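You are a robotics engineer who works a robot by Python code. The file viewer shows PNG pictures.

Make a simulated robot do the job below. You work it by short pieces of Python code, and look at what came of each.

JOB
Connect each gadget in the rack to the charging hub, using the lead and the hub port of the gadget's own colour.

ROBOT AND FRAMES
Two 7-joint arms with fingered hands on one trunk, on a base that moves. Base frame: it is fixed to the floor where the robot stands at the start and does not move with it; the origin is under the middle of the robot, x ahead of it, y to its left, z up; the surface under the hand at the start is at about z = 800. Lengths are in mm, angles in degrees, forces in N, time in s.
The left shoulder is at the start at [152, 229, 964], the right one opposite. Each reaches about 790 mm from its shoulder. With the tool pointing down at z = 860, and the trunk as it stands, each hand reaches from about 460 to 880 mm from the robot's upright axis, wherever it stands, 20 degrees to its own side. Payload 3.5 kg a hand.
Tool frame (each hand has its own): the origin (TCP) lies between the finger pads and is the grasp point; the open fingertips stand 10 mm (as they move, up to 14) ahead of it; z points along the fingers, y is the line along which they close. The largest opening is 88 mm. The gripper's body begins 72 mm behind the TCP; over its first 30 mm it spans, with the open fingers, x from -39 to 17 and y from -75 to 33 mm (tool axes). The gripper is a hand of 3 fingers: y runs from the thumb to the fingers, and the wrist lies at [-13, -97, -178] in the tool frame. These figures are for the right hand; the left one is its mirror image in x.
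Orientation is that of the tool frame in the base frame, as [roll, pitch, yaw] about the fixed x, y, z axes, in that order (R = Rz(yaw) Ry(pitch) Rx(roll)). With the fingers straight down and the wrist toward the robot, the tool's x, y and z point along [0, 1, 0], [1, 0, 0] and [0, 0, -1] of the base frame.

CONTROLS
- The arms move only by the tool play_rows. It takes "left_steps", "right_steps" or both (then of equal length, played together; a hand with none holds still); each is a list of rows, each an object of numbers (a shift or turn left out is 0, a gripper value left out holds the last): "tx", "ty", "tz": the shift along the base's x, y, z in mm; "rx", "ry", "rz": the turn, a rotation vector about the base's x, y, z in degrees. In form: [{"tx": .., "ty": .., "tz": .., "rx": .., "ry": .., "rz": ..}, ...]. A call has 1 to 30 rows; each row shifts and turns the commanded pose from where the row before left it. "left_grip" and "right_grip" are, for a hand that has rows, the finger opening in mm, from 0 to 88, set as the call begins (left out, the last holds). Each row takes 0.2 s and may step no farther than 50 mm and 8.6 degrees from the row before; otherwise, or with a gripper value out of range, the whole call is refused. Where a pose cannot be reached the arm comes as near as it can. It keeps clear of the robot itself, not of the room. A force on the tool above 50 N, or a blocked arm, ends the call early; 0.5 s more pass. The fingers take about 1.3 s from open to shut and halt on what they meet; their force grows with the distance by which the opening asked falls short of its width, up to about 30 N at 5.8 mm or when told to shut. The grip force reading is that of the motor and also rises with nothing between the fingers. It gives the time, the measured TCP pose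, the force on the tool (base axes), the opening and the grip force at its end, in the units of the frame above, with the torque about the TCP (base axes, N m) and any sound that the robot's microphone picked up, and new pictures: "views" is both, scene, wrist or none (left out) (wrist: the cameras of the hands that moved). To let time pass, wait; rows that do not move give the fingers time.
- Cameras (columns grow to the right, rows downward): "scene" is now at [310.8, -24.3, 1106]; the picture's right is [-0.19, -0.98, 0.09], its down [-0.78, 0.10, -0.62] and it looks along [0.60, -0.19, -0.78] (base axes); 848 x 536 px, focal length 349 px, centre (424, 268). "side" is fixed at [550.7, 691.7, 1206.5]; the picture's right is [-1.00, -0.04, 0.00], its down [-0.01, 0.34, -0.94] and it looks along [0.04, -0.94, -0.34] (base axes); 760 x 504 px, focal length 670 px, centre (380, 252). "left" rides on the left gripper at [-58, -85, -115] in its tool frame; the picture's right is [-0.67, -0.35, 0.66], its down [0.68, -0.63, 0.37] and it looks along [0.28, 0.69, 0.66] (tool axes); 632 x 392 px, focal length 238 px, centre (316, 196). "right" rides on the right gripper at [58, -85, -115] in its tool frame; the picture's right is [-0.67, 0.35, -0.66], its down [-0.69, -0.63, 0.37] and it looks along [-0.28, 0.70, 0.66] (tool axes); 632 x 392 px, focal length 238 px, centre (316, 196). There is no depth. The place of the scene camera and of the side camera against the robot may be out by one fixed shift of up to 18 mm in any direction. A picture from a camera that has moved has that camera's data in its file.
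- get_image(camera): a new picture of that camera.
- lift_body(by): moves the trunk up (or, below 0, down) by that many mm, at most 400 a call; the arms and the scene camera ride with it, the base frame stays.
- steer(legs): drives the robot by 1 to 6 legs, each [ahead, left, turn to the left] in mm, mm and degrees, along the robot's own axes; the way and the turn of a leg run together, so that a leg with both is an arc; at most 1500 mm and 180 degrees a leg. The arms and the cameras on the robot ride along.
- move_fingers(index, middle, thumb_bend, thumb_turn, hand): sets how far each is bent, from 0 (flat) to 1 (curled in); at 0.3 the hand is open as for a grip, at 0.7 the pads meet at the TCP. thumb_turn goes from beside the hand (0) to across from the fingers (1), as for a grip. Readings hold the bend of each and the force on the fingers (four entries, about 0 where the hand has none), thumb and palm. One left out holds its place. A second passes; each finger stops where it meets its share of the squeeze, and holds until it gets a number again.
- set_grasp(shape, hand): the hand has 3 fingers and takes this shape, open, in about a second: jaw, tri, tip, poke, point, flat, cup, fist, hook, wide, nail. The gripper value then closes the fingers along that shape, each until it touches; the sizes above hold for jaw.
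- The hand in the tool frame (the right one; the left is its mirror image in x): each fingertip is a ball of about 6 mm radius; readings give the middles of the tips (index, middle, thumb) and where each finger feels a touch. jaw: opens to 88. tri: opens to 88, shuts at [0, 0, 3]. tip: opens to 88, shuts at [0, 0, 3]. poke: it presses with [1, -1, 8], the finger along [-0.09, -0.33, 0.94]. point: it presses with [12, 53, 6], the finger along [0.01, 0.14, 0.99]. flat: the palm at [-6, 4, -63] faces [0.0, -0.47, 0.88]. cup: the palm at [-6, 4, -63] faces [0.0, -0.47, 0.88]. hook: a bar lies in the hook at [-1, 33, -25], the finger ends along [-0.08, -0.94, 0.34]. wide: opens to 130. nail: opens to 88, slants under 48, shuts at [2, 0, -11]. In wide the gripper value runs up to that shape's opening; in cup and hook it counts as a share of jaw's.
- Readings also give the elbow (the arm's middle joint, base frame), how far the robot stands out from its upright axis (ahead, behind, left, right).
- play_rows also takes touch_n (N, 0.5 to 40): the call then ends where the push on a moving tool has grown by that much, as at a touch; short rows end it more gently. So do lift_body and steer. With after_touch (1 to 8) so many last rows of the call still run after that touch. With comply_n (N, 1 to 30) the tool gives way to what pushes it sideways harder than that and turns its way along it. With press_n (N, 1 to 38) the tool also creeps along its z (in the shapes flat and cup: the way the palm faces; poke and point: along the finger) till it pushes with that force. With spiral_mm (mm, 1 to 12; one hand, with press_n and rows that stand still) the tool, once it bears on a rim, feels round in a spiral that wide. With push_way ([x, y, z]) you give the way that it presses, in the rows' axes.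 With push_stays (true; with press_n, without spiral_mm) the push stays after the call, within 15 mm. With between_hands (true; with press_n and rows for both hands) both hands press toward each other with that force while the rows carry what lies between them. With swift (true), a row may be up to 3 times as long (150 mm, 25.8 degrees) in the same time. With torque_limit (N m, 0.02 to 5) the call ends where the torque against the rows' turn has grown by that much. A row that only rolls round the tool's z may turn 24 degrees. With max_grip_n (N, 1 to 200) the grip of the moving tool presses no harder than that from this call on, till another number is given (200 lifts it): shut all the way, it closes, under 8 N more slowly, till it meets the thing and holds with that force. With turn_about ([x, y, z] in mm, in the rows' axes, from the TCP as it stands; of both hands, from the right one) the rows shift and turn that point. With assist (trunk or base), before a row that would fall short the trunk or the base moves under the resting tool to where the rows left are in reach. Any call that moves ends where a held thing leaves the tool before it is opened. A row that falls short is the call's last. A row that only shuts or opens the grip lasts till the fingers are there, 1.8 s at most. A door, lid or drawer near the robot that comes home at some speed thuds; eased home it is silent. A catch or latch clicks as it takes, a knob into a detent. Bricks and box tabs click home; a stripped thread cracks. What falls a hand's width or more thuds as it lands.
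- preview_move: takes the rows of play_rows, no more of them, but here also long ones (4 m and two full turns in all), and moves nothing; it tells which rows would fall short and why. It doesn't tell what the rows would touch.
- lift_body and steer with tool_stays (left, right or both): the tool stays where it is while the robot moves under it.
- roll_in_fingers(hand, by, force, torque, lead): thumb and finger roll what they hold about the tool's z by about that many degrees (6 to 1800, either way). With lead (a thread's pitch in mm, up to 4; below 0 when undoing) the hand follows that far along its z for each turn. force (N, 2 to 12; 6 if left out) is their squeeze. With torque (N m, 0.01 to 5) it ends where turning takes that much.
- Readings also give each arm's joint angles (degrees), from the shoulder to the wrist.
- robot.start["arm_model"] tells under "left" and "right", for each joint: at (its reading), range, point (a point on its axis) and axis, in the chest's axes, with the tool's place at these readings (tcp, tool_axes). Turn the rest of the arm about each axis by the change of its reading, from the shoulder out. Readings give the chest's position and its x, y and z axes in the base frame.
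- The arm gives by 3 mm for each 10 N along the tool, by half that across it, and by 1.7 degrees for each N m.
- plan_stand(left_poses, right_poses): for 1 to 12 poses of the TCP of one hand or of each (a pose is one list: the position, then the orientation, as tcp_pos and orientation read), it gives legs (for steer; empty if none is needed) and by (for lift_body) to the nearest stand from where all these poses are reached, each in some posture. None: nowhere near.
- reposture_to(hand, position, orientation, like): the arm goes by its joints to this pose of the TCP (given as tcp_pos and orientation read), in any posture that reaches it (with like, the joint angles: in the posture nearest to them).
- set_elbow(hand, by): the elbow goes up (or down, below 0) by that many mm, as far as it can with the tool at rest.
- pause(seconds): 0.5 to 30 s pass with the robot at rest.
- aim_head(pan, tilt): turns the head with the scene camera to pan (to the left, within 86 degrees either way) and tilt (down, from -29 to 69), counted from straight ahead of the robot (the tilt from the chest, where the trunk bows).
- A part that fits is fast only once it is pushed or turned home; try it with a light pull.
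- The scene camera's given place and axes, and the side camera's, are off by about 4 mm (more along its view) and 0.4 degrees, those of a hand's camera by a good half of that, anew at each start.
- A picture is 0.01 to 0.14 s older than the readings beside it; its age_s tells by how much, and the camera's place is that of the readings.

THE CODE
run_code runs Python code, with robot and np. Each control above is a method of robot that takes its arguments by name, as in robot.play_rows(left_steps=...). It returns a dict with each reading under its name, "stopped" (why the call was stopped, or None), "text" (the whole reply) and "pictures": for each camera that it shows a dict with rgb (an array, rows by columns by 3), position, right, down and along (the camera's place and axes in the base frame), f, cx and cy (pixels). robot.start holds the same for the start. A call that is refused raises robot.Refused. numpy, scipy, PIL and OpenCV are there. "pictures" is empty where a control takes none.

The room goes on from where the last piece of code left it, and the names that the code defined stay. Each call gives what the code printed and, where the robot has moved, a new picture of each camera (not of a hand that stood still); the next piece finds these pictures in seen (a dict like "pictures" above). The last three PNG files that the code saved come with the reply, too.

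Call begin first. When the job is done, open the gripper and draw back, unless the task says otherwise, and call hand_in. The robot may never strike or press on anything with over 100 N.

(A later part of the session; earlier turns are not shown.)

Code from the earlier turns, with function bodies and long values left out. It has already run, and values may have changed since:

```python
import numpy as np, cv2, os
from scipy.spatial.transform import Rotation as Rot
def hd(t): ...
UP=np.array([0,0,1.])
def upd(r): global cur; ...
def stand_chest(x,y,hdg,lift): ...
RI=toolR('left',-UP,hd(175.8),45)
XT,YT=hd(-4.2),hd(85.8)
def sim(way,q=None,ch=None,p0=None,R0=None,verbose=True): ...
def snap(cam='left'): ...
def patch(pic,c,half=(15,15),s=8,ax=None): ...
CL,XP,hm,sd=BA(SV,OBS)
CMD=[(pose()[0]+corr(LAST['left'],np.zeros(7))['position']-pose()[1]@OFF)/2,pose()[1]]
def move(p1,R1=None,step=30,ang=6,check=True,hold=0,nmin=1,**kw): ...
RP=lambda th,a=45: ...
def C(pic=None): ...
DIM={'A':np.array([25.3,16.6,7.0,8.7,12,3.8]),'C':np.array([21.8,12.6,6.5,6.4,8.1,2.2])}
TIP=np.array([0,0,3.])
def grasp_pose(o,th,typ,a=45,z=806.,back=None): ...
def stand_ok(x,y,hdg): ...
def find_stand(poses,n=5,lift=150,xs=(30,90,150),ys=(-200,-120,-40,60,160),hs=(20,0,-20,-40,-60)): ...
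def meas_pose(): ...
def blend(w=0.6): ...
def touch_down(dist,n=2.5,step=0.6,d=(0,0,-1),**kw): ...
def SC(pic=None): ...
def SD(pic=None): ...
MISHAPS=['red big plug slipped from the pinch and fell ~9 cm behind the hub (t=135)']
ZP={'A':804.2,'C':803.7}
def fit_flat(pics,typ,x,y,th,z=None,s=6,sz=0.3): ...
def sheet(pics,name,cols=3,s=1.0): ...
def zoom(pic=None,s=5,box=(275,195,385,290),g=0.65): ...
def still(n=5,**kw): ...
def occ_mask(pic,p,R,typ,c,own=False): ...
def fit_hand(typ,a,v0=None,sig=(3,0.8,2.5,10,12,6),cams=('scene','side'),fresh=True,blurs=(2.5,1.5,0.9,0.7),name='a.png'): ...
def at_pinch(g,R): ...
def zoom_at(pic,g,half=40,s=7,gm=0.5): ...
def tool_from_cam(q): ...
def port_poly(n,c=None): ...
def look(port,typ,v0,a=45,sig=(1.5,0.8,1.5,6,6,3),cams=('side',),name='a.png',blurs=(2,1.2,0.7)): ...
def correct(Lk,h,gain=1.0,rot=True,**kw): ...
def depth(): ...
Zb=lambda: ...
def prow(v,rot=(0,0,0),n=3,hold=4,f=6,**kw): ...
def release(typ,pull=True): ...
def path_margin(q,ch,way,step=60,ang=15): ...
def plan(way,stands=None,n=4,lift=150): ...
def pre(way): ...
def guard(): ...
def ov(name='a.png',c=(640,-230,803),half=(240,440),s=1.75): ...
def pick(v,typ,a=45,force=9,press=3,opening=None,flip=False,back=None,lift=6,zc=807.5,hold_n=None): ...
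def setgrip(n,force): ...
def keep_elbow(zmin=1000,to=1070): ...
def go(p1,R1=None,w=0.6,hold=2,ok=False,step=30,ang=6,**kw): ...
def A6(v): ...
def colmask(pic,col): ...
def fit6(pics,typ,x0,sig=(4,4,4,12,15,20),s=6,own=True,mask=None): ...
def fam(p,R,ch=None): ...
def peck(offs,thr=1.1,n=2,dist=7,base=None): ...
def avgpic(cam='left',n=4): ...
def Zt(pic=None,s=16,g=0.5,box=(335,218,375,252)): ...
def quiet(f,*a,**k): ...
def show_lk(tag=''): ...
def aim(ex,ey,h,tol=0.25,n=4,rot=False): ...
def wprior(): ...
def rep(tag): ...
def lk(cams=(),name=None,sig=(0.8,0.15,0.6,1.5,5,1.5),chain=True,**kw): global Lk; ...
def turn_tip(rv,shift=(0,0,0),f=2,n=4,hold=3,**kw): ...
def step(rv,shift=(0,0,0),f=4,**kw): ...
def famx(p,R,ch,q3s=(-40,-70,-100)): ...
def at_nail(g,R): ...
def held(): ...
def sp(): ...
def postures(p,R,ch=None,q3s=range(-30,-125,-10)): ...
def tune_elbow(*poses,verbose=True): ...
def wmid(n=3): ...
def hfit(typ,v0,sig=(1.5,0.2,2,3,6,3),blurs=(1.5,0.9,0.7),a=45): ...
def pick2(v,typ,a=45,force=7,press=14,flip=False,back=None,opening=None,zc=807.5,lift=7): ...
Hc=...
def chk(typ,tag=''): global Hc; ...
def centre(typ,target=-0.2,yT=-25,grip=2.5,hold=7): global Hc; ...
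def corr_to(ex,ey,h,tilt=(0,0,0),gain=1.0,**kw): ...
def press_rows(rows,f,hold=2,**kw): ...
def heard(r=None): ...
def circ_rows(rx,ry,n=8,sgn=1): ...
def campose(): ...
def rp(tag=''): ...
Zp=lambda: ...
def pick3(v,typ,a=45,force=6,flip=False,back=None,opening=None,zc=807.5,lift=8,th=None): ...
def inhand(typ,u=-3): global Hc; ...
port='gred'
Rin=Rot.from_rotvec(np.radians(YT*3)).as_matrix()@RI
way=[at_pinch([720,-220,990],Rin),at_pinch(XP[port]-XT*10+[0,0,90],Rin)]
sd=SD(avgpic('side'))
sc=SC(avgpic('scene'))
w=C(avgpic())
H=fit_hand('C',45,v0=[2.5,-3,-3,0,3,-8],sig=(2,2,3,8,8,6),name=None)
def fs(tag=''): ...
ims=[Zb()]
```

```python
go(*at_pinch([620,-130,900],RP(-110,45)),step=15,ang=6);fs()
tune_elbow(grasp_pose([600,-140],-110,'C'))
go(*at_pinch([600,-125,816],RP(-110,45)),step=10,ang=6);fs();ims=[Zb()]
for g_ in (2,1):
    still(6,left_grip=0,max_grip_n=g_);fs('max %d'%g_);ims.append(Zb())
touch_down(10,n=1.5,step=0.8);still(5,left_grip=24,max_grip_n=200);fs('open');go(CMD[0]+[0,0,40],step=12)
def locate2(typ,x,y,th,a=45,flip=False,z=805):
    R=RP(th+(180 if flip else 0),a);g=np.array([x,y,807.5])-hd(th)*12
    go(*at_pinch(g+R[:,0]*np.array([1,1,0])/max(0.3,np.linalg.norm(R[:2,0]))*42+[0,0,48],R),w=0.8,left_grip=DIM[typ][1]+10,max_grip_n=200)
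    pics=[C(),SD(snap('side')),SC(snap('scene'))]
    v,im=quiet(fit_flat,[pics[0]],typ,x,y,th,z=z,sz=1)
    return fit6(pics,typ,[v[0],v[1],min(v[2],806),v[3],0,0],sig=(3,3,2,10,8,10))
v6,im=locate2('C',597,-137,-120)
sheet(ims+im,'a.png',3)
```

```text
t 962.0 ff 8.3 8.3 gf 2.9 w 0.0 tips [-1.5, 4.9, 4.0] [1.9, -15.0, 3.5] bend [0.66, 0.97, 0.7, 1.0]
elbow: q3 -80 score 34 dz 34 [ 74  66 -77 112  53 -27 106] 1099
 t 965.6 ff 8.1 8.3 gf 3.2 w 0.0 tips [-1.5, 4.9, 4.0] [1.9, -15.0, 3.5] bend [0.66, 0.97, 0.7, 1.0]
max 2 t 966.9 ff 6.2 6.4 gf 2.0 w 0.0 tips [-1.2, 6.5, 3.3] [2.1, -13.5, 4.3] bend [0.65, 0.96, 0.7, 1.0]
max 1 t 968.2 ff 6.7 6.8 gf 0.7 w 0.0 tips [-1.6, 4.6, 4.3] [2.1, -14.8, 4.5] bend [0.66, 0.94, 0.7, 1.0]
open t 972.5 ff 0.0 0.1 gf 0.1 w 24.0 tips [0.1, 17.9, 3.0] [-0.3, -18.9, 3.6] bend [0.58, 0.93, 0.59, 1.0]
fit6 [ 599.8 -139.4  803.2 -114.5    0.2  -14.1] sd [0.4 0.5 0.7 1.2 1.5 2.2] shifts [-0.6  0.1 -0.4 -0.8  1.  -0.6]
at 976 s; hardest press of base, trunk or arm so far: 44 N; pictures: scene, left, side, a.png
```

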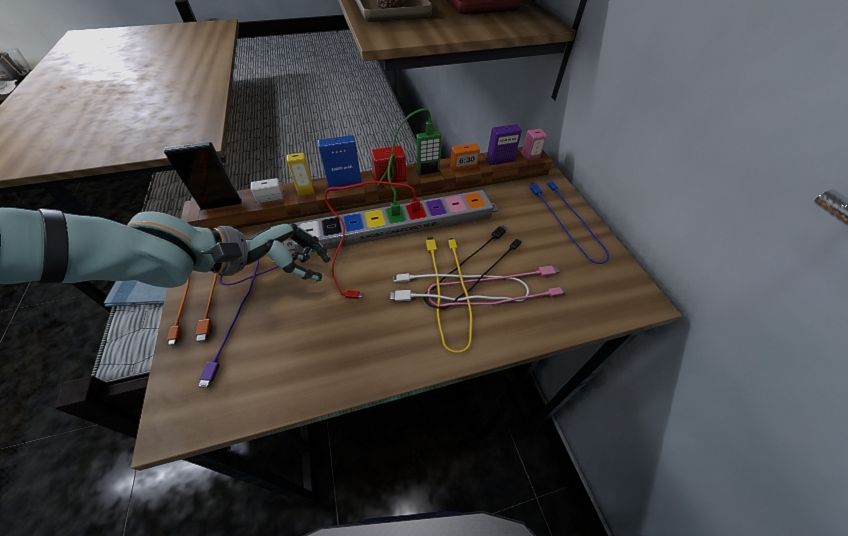

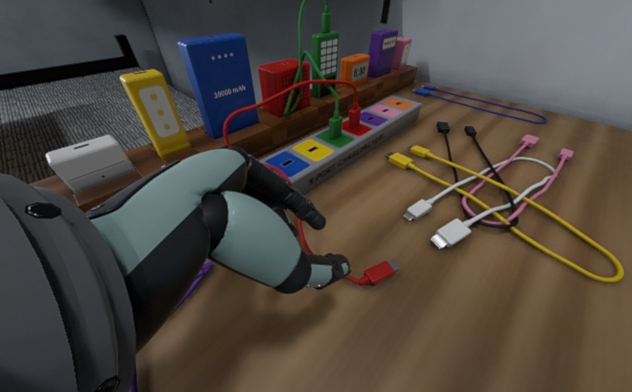

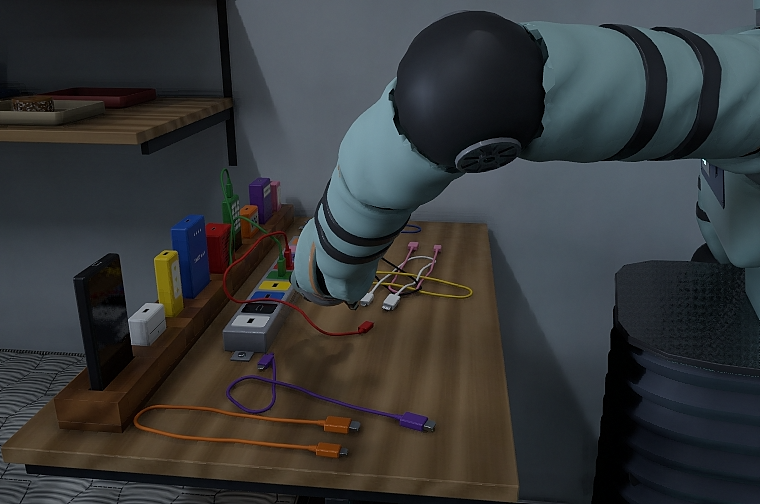

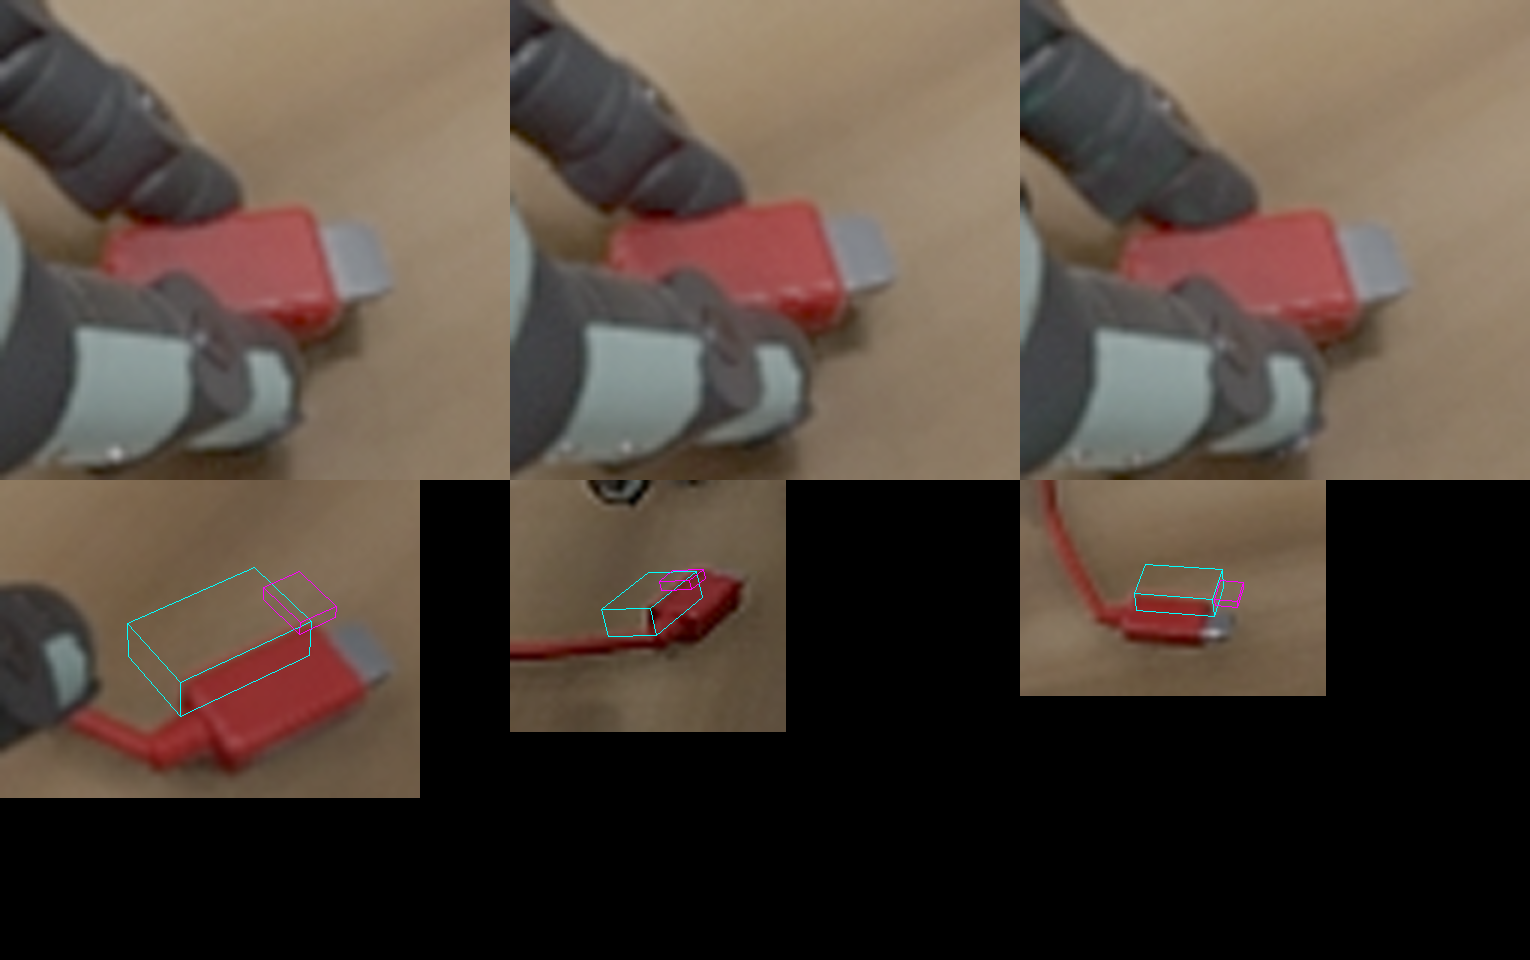

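```python
def cmask(im,col):
    hsv=cv2.cvtColor(im.astype(np.uint8),cv2.COLOR_RGB2HSV);h,s_,v_=[hsv[...,i].astype(int) for i in range(3)]
    return {'red':((h<6)|(h>172))&(s_>140),'green':(h>45)&(h<80)&(s_>90),'blue':(h>100)&(h<120)&(s_>120),'purple':(h>122)&(h<150)&(s_>80),
            'pink':(h>150)&(h<176)&(s_>45)&(s_<160)&(v_>70),'yellow':(h>21)&(h<34)&(s_>150),'orange':(h>7)&(h<19)&(s_>165),
            'white':(s_<35)&(v_>np.median(v_)*1.1),'black':(v_<np.median(v_)*0.5)&(s_<110)}[col]
def detect(pic,col,typ,x,y,th,rad=38,z=806.5,own=True):
    s=4;ax=(np.array([1.,0,0]),np.array([0,1.,0]));im,W=patch(pic,[x,y,z],(rad,rad),s,ax)
    m=cmask(im,col).astype(np.float32)
    if own:
        om=occ_mask(pic,*CMD,typ,np.array([x,y,z]),True);q=dict(pic);q['rgb']=np.dstack([om*255]*3);m=m*(patch(q,[x,y,z],(rad,rad),s,ax)[0][...,0]>128)
    L,Wd=DIM[typ][:2];best=(-1,)
    k=int((L/2+6)*s);a=-(np.arange(-k,k+1))/s;B,A=np.meshgrid(a,a)
    for t in np.arange(th-50,th+51,5):
        d=hd(t);u=A*d[0]+B*d[1];w=-A*d[1]+B*d[0]
        ins=(abs(u)<L/2)&(abs(w)<Wd/2+0.5);ring=(abs(u)<L/2+3)&(abs(w)<Wd/2+4)&~ins&~((u<0)&(abs(w)<3))
        sc=cv2.filter2D(m,-1,(ins/ins.sum()-0.6*ring/ring.sum()).astype(np.float32),borderType=cv2.BORDER_CONSTANT)
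        i,j=np.unravel_index(sc.argmax(),sc.shape)
        if sc[i,j]>best[0]: best=(sc[i,j],W[i,j]+d*L/2,t)
    print('detect',round(float(best[0]),2),best[1][:2].round(1),best[2]);return best[1][0],best[1][1],best[2]
def refit(col,typ,x,y,th,z=None):
    pics=[C(snap()),SD(snap('side')),SC(snap('scene'))]
    x,y,th=detect(pics[0],col,typ,x-hd(th)[0]*11,y-hd(th)[1]*11,th)
    return fit6(pics,typ,[x,y,z or ZP[typ]+0.5,th,0,0],sig=(3,3,2.5,10,10,12))
def locate2(col,typ,x,y,th,a=45,flip=False):
    R=RP(th+(180 if flip else 0),a);g=np.array([x,y,807.5])-hd(th)*12
    go(*at_pinch(g+R[:,0]*np.array([1,1,0])/max(0.3,np.linalg.norm(R[:2,0]))*42+[0,0,48],R),w=0.8,left_grip=DIM[typ][1]+10,max_grip_n=200)
    return refit(col,typ,x,y,th)
v6,im=refit('red','C',590,-137,-115)
sheet(im,'a.png',3)
```

```text
detect 0.93 [ 589.2 -135.5] -115
fit6 [ 589.3 -135.2  804.3 -115.    -1.2   -1.5] sd [0.2 0.4 0.5 0.5 0.8 1.2] shifts [ 0.  -0.2  0.1 -0.5  1.4 -0.4]
at 976 s; hardest press of base, trunk or arm so far: 44 N; pictures: a.png
```

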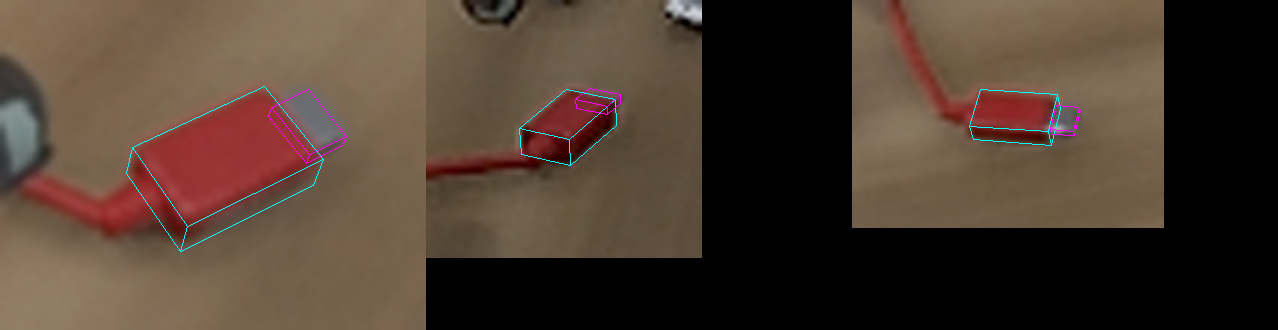

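```python
def pick4(v,typ,a=45,force=6,flip=False,back=None,opening=None,zc=807.5,lift=8,th=None):
    th=v[3] if th is None else th;g=np.array([v[0],v[1],zc])-hd(v[3])*(DIM[typ][0]/2+1.5 if back is None else back)
    R=RP(th+(180 if flip else 0),a)
    go(*at_pinch(g+[0,0,22],R),left_grip=opening or DIM[typ][1]+10,max_grip_n=200)
    go(*at_pinch(g+[0,0,7],R),step=6,w=0.4);go(*at_pinch(g+[0,0,3],R),step=2,w=0.3)
    r=touch_down(8,n=2,step=0.5);still(3);zz=(meas_pose()[0]+R@TIP)[2];print('down: pinch z %.1f'%zz,cur['left_mean force'],cur['left_finger forces'])
    if zz>810.0: raise RuntimeError('fingers stand on something')
    still(10,left_grip=0,max_grip_n=force);still(2);fs('shut');print(cur['left_mean force'])
    blend(0.7)
    go(CMD[0]+[0,0,lift],step=3,w=0.5);fs('lifted')
    if cur['left_finger forces'][0]<1.5: raise RuntimeError('nothing held')
pick4(v6,'C');inhand('C',-3);ims=[Zb()]
for i in range(2): still(10);chk('C');fs()
sheet(ims+[Zb()]+Hc['ims'],'a.png',3)
```

```text
down: pinch z 807.9 [0.25, 0.19, 0.01] [0.1, 0.1, 0.0, 0.0, 0.0, 0.0]
shut t 985.6 ff 2.8 2.7 gf 3.7 w 9.7 tips [-0.9, 8.9, 3.3] [-0.8, -13.3, 2.4] bend [0.66, 0.97, 0.64, 1.0]
[-0.22, 0.24, -0.09]
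lifted t 986.7 ff 2.6 2.7 gf 2.8 w 9.8 tips [-0.9, 8.9, 3.3] [-0.9, -13.5, 1.1] bend [0.66, 0.97, 0.64, 1.0]
in hand [ 0.4 -1.4 -3.9 -0.4  1.5 -1.9]
 t 989.5 ff 2.8 w 9.7 hand [ 0.4 -1.4 -4.  -0.6  1.7 -1.9]
 t 989.5 ff 2.8 2.8 gf 3.3 w 9.7 tips [-0.9, 8.9, 3.3] [0.6, -13.0, 2.5] bend [0.66, 0.97, 0.64, 1.0]
 t 991.6 ff 2.9 w 9.7 hand [ 0.4 -1.4 -4.  -0.7  1.5 -2.1]
 t 991.6 ff 2.9 2.8 gf 2.6 w 9.7 tips [-0.9, 8.9, 3.3] [0.6, -13.0, 2.5] bend [0.66, 0.97, 0.64, 1.0]
at 992 s; hardest press of base, trunk or arm so far: 44 N; pictures: scene, left, side, a.png
```

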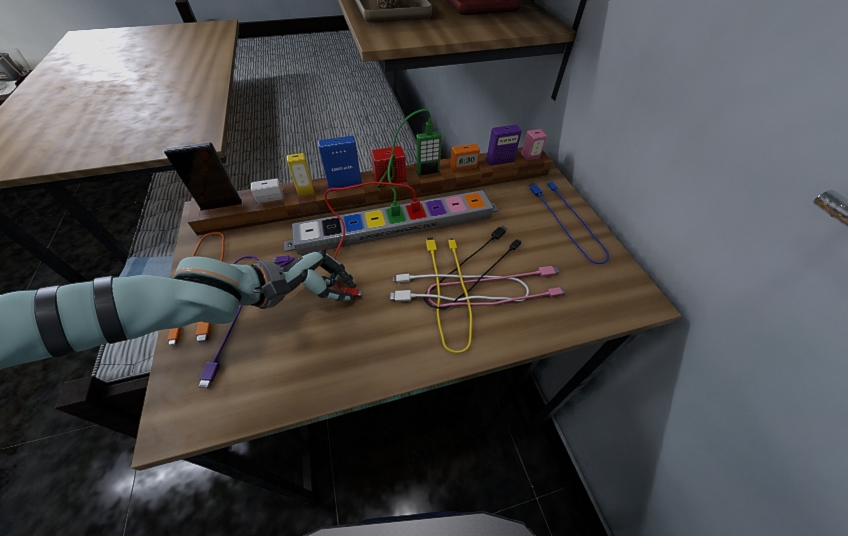

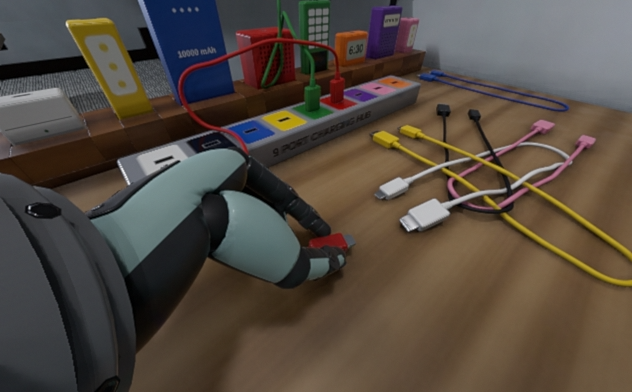

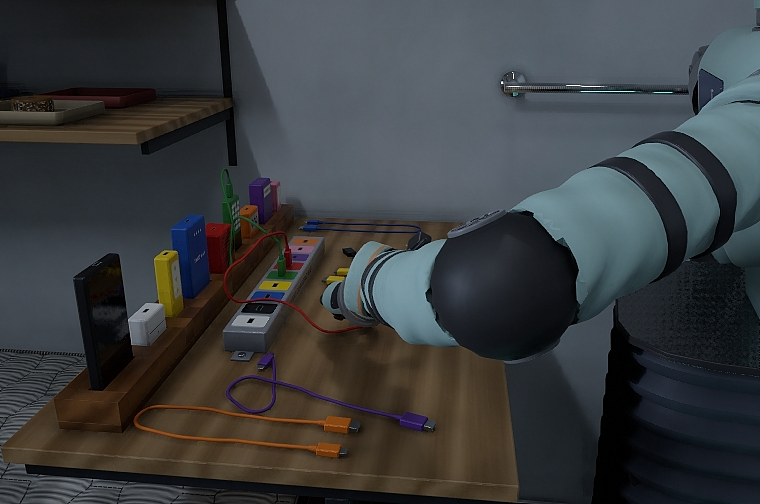

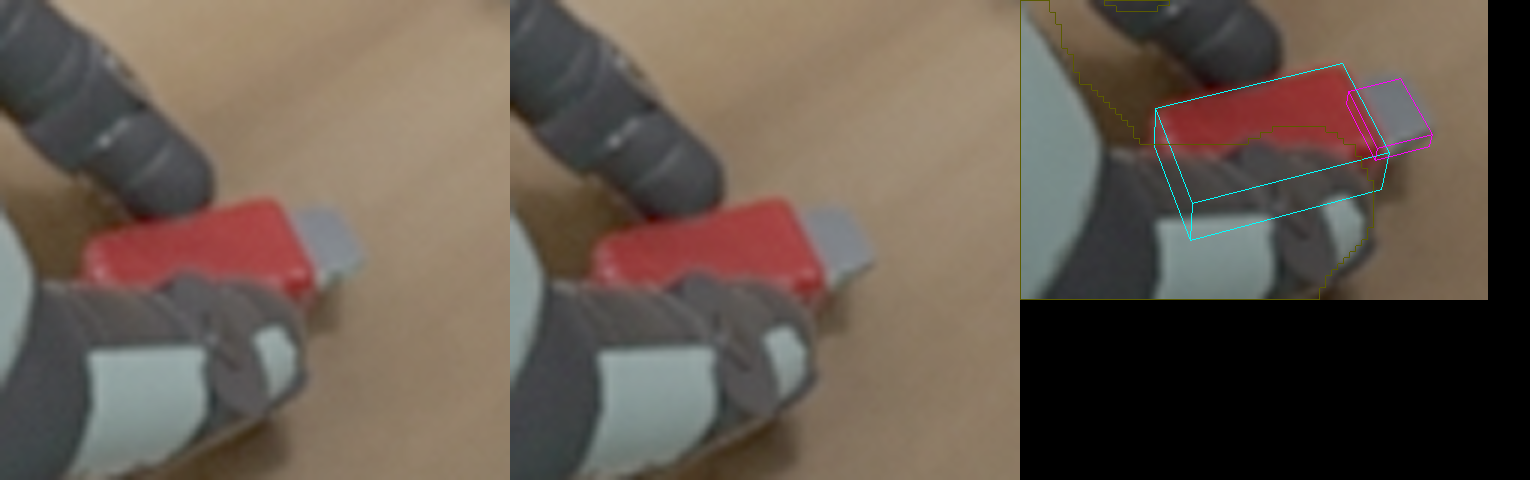

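```python
def chk(typ,tag=''):
    global Hc
    v=Hc['v'];Hc=hfit(typ,np.r_[v[0],v[1],v[2],v[3]*0.5,v[4],v[5]*0.7]);f=cur['left_fingertips']
    print(tag,'t',cur['time_s'],'ff',cur['left_finger forces'][0],'gf',cur['left_grasp_force'],'w',cur['left_width'],'hand',Hc['v'].round(1),'tips',f[0],f[2]);return Hc['v']
ims=centre('C',target=-0.7,grip=2,hold=7)
still(8);chk('C')
sheet(ims+[Zb()],'a.png',4)
```

```text
STOPPED stopped in row 3 (left hand): the held thing left the tool; the commanded pose is now the measured one
Traceback (most recent call last):
  File "code138", line 5, in <module>
    ims=centre('C',target=-0.7,grip=2,hold=7)
  File "code124", line 9, in centre
    go(CMD[0]*[1,1,0]+[0,0,max(850,CMD[0][2])],step=12,hold=0,w=0);v=chk(typ,'up')
    ~~^^^^^^^^^^^^^^^^^^^^^^^^^^^^^^^^^^^^^^^^^^^^^^^^^^^^^^^^^^^^
  File "code80", line 15, in go
    raise RuntimeError('stopped: '+r['stopped'])
RuntimeError: stopped: stopped in row 3 (left hand): the held thing left the tool; the commanded pose is now the measured one
at 993 s; hardest press of base, trunk or arm so far: 44 N; pictures: scene, left, side
```

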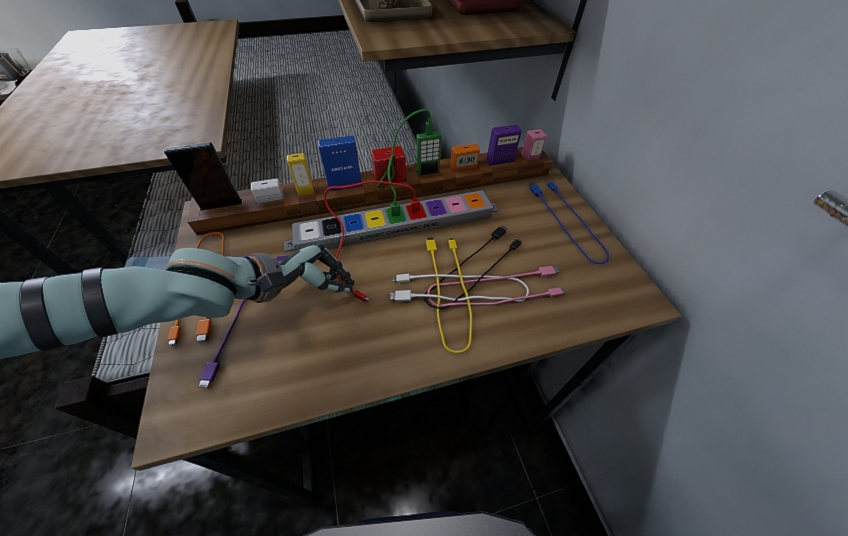

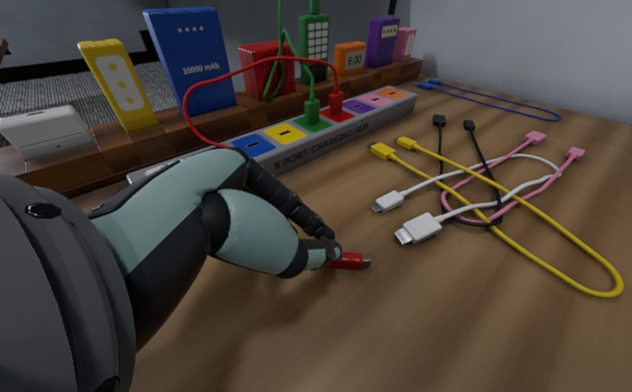

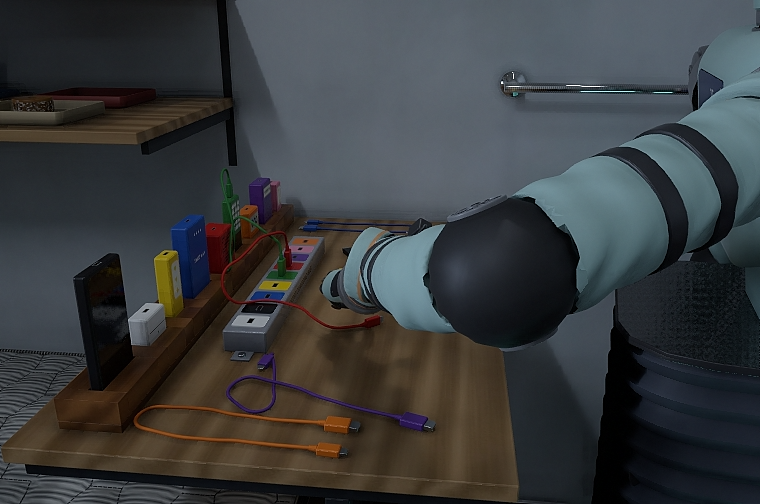

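```python
MISHAPS.append('red small plug slipped ~2 cm onto the table (t=993)')
still(5,left_grip=23,max_grip_n=200)
go(CMD[0]+[15,25,20],step=12)
pics=[C(avgpic()),SD(avgpic('side')),SC(avgpic('scene'))]
x,y,th=detect(pics[0],'red','C',585,-135,-135,z=808)
outs=[]
for roll in (-70,-35,0,35,70):
    v6,im=fit6(pics,'C',[x,y,806,th,0,roll],sig=(3,3,3,10,12,20));outs+=im
sheet(outs,'a.png',6)
```

```text
detect 0.91 [ 575.5 -144.1] -140
fit6 [ 576.  -143.   807.6 -143.4   -2.4  -81.7] sd [0.1 0.3 0.5 1.5 1.4 0.4] shifts [ 0.8  0.2 -0.4 -0.5  1.2 -0.4]
fit6 [ 577.  -143.9  806.3 -139.3   -0.1  -29.7] sd [0.2 0.3 0.5 0.8 0.8 0.5] shifts [ 0.3  0.3 -0.1 -0.3  1.  -0.4]
fit6 [ 576.7 -144.9  806.  -146.3   -7.8  -25.2] sd [0.2 0.3 0.5 0.9 0.9 0.6] shifts [ 0.3 -0.   0.1 -0.5  1.1 -0.3]
fit6 [ 576.4 -144.2  804.4 -142.1    3.1   38.6] sd [0.2 0.4 0.6 0.4 1.5 0.8] shifts [-0.1 -0.1 -0.1  0.2  1.3 -0.1]
fit6 [ 576.  -143.   807.6 -140.3   -0.3   97.4] sd [0.1 0.3 0.5 1.7 1.6 0.4] shifts [ 0.7  0.2 -0.3 -0.5  1.2 -0.5]
at 996 s; hardest press of base, trunk or arm so far: 44 N; pictures: scene, left, side, a.png
```

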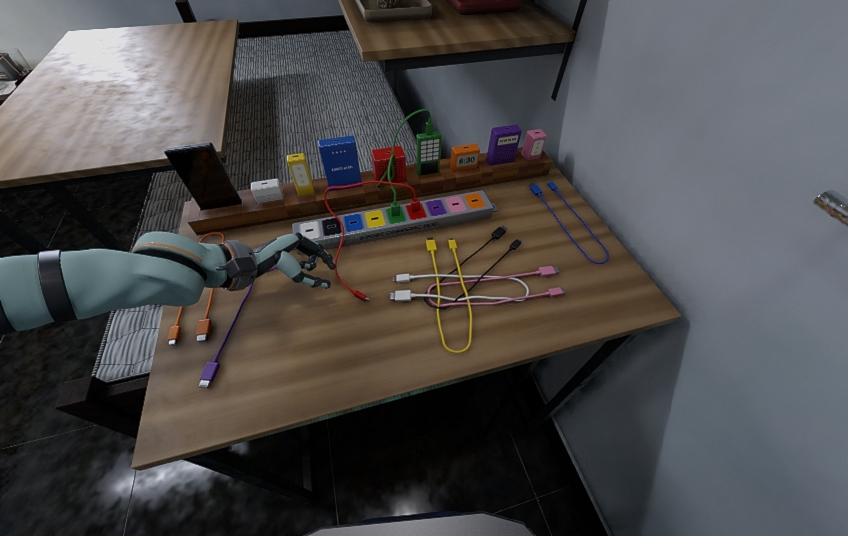

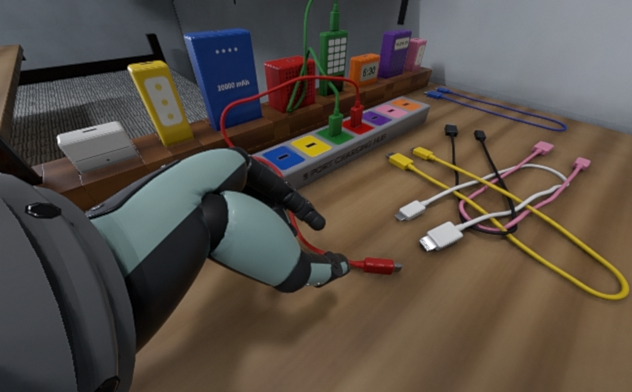

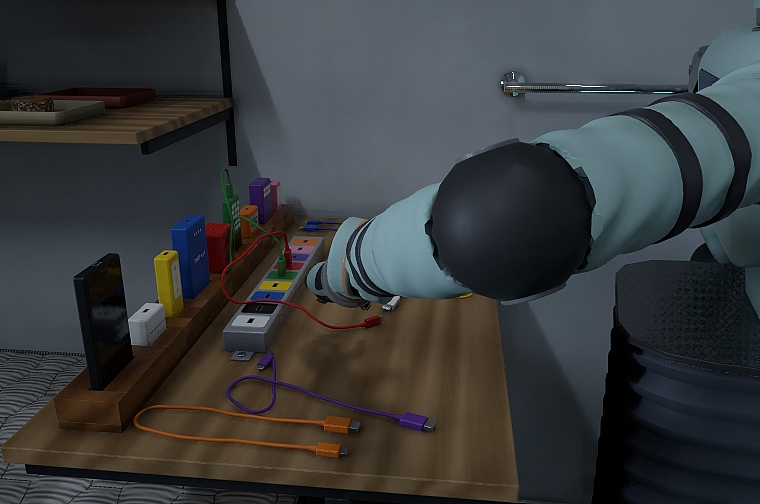

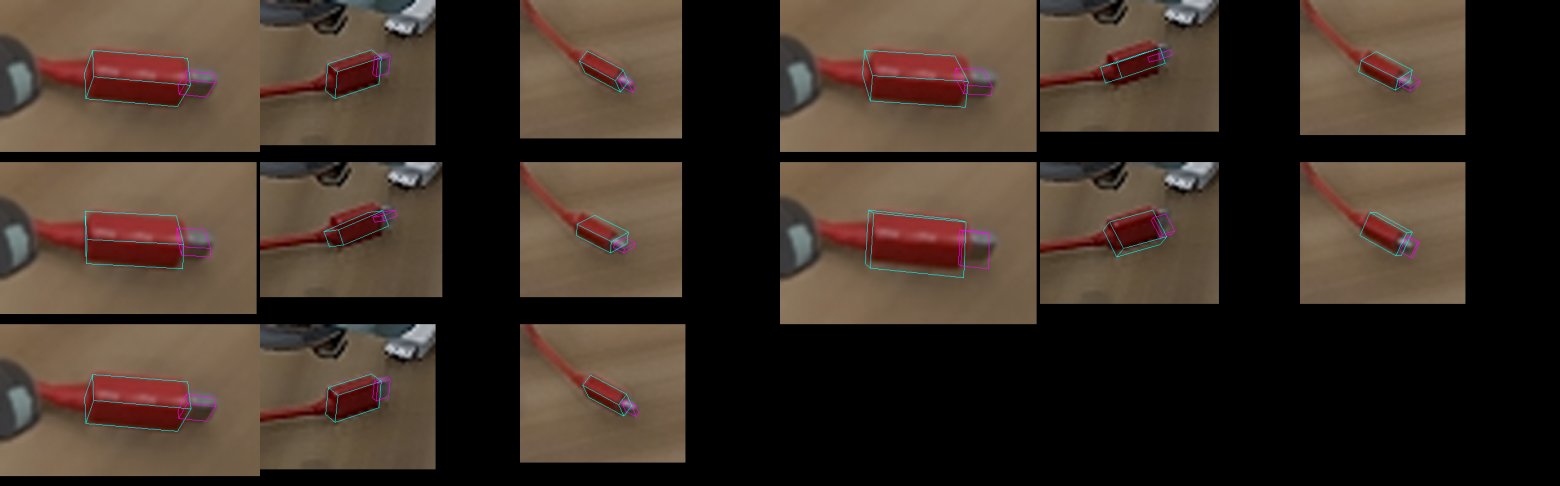

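```python
def topple(c,th,side=1,ztop=814,f=1.5,dist=13):
    # closed tips along the plug's axis; side=+1 rolls it to the left of its heading
    ty=th-90
    while ty<-250: ty+=180
    while ty>-70: ty-=180
    R=RP(ty,0);l=hd(th+90)*side
    go(*at_pinch([c[0],c[1],ztop+45],R),step=15,left_grip=1,max_grip_n=200);still(4)
    go(*at_pinch([c[0],c[1],ztop+10],R),step=8)
    r=touch_down(14,n=1.2,step=0.6);print('touch at',(meas_pose()[0]+R@TIP)[2])
    n=int(dist/1.3);press_rows([dict(tx=float(l[0]*1.3),ty=float(l[1]*1.3))]*n,f,hold=5);print('end at',(meas_pose()[0]+R@TIP)[2]);blend(1.0)
    go(CMD[0]+[0,0,8],step=2);go(CMD[0]+[0,0,45],step=12)
c=np.array([576,-143])-hd(-141)[:2]*11
topple(c,-141,side=-1)
v6,im=locate2('red','C',570,-135,-140)
sheet(im,'a.png',3)
```

```text
touch at 810.4513321033244
end at 803.5513321033243
detect 0.88 [ 577.1 -143.3] -150
fit6 [ 576.9 -144.   805.2 -154.    -5.5  -18.2] sd [0.1 0.4 0.5 0.9 0.8 0.9] shifts [ 0.1 -0.2  0.5 -0.1  0.4 -0.3]
at 1021 s; hardest press of base, trunk or arm so far: 44 N; pictures: scene, left, side, a.png
```

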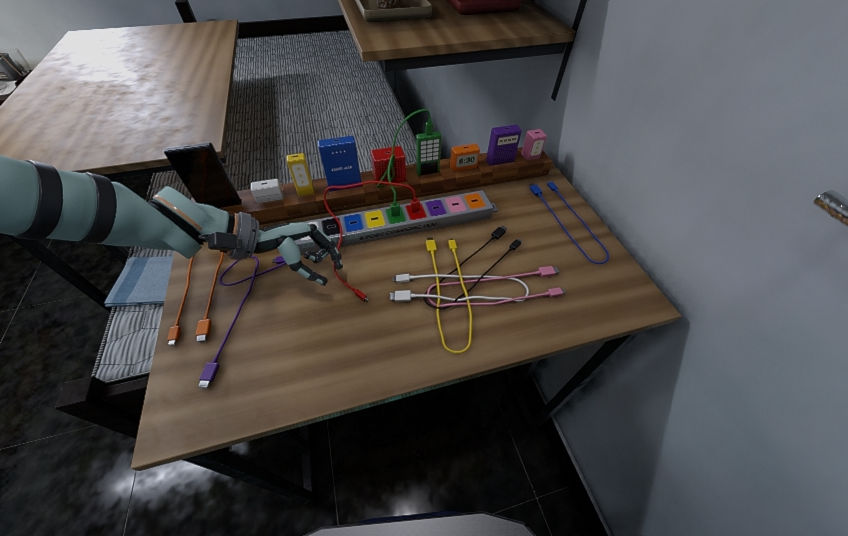

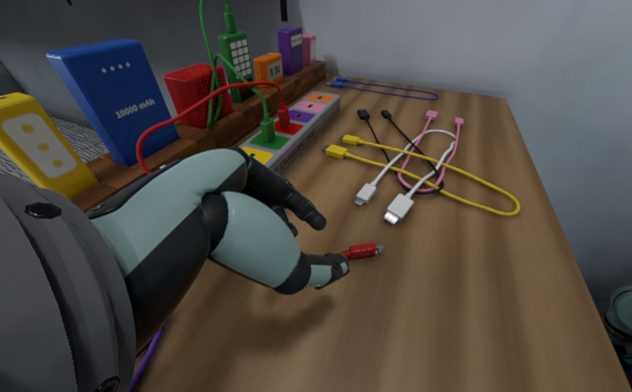

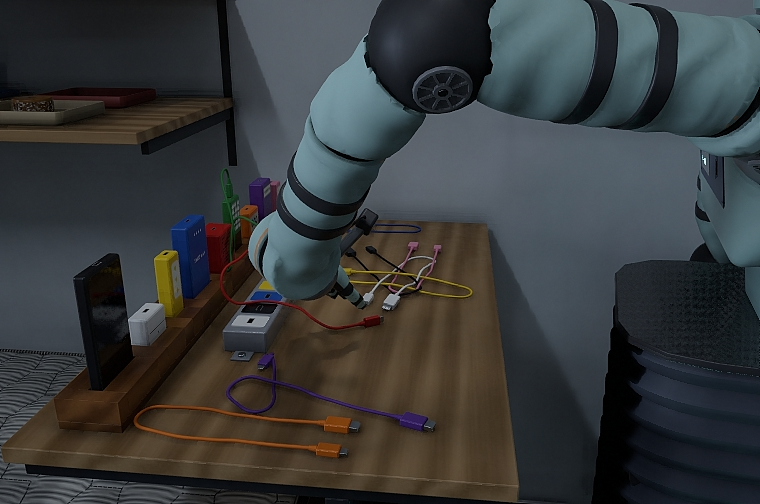

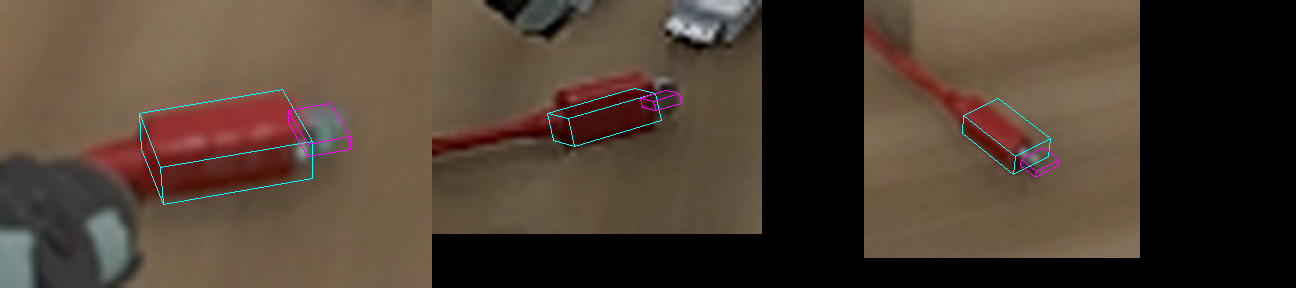

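```python
pics=[C(avgpic()),SD(avgpic('side')),SC(avgpic('scene'))]
v6,im=fit6(pics,'C',[576.5,-143.5,807.6,-145,0,-82],sig=(3,3,3,10,12,20))
R2=RP(-94.2,0)
gp=at_pinch(XP['gred']+[0,0,20],R2);pv=at_pinch(XT*722+YT*20+UP*838,R2)
print(find_stand([gp,at_pinch(XP['gred']+[0,0,60],R2)],ys=(-200,-120,-55,40),hs=(-15,-25,-35,-45,-55)))
for st_ in [(90,-55,-35),(90,-55,-50),(120,-120,-45),(150,-55,-45)]:
    ch=stand_chest(*st_,150);print(st_,stand_ok(*st_),[(round(s),q.round().astype(int).tolist(),int(z)) for s,q,z in postures(*gp,ch,(-50,-80,-110))])
print([(round(s),q.round().astype(int).tolist(),int(z)) for s,q,z in postures(*pv,None,(-50,-80,-110))])
sheet(im,'a.png',3)
```

```text
fit6 [ 577.8 -141.3  807.4 -153.3   -3.3  -84.3] sd [0.1 0.4 0.5 2.1 2.  0.6] shifts [-1.  -0.2  0.2 -1.   0.5 -0.7]
[(72, (90, -120, -45)), (71, (90, -120, -35)), (70, (90, -55, -45)), (68, (90, -55, -55)), (63, (150, -120, -35))]
(90, -55, -35) True [(59, [82, 36, -50, 50, 65, -90, 86], 1077), (60, [92, 41, -80, 50, 83, -78, 90], 1126), (37, [104, 40, -110, 50, 101, -64, 89], 1171)]
(90, -55, -50) True [(60, [68, 65, -50, 75, 76, -95, 99], 1087), (60, [85, 71, -80, 76, 84, -81, 102], 1146), (37, [102, 70, -110, 76, 91, -67, 103], 1196)]
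(120, -120, -45) True [(60, [65, 70, -50, 89, 78, -97, 104], 1092), (60, [84, 76, -80, 90, 82, -82, 107], 1154), (37, [104, 75, -110, 90, 86, -69, 109], 1207)]
(150, -55, -45) True [(57, [69, 59, -50, 85, 77, -106, 111], 1074), (58, [87, 66, -80, 86, 84, -90, 114], 1145), (37, [106, 64, -110, 86, 89, -73, 115], 1207)]
[(23, [61, 47, -50, 94, 62, -94, 94], 1006), (60, [80, 55, -80, 95, 68, -77, 104], 1095), (37, [101, 53, -110, 95, 70, -60, 112], 1172)]
at 1021 s; hardest press of base, trunk or arm so far: 44 N; pictures: a.png
```

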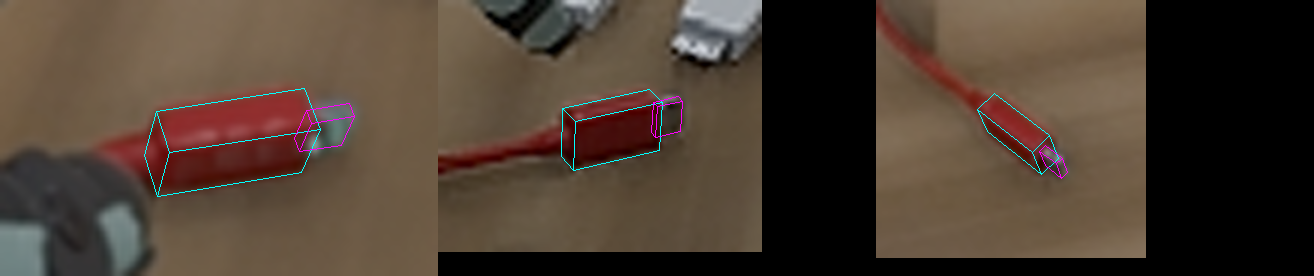

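```python
DIM['Cf']=DIM['C'][[0,2,1,3,5,4]];DIM['Af']=DIM['A'][[0,2,1,3,5,4]];ZP['Cf']=807;ZP['Af']=808.8
def caps(typ):
    g={'C':11.0,'A':13.0,'Cf':8.2,'Af':8.6}[typ];k=(g-13.5)
    return [([0,-g,2.3],[0,-23-k*0.8,-15.5],6.8),([0,-23-k*0.8,-15.5],[0,-30-k*.5,-42],8.6),([0,-30-k*.5,-48],[-4,-35,-72],14),
            ([-0.5,g,3],[-1,24+k*0.8,-9],6.2),([-1,24+k*0.8,-9],[-3,36+k*.6,-30],7),([-3,36,-30],[-6,24,-75],9.5),
            ([8,24,-30],[8,0,-29],7.5),([8,0,-29],[7,-2,-48],6.5),([8,24,-30],[12,22,-75],9.5),
            ([5,15,-80],[12,-45,-110],24),([12,-55,-122],[13,-97,-178],42),([-58,-85,-115],[-20,-70,-130],20)]
th=-148;R=RP(th,45);g=np.array([577.5,-142,808.6])-hd(th)*12.5
print(sim([at_pinch(g+[0,0,22],R),at_pinch(g,R)]))
go(*at_pinch(g+[0,0,22],R),left_grip=19,max_grip_n=200)
go(*at_pinch(g+[0,0,7],R),step=6,w=0.4);go(*at_pinch(g+[0,0,3],R),step=2,w=0.3)
r=touch_down(3,n=2,step=0.5);ims=[Zb()]
still(10,left_grip=0,max_grip_n=7);still(2);fs('shut');ims.append(Zb());blend(0.7)
go(CMD[0]+[0,0,8],step=2);fs();go(CMD[0]+[0,0,40],step=6);fs();ims.append(Zb())
H=fit_hand('Cf',45,v0=[1,-1,-1,0,0,0],sig=(2,0.7,2,8,8,5),name=None)
sheet(ims+H['ims'],'a.png',3)
```

```text
[ 589.9 -134.3  832.7] q [ 101.   46. -127.   83.   22.   39.  101.] err 0.0 elb [ 531.  175. 1158.] (32.2, 'table', 'h12')
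   [ 589.9 -134.3  810.7] q [  98.   44. -127.   80.   22.   39.   99.] err 0.0 elb [ 532.  172. 1139.] (10.2, 'table', 'h12')
(array([  98. ,   44.3, -126.6,   80.4,   21.8,   39.3,   99. ]), np.float64(0.013503518787218042), (10.2, 'table', 'h12'))
shut t 1029.7 ff 6.1 6.2 gf 7.2 w 6.7 tips [-1.5, 5.7, 3.4] [0.1, -9.5, 1.5] bend [0.7, 1.0, 0.66, 1.0]
 t 1031.0 ff 6.2 6.2 gf 6.7 w 6.7 tips [-1.5, 5.7, 3.4] [0.1, -9.5, 1.5] bend [0.7, 1.0, 0.66, 1.0]
 t 1033.2 ff 6.2 6.2 gf 6.4 w 6.7 tips [-1.5, 5.7, 3.4] [0.1, -9.5, 1.5] bend [0.7, 1.0, 0.66, 1.0]
in hand d,w,u,roll,pitch,yaw [ 0.8 -1.4 -1.4  5.2 -1.4 -0.6] sd [0.2 0.3 0.4 1.4 0.8 0.6] shift [-0.8  0.2 -0.1] tip [-12.1  -1.6  16.5]
at 1033 s; hardest press of base, trunk or arm so far: 44 N; pictures: scene, left, side, a.png
```

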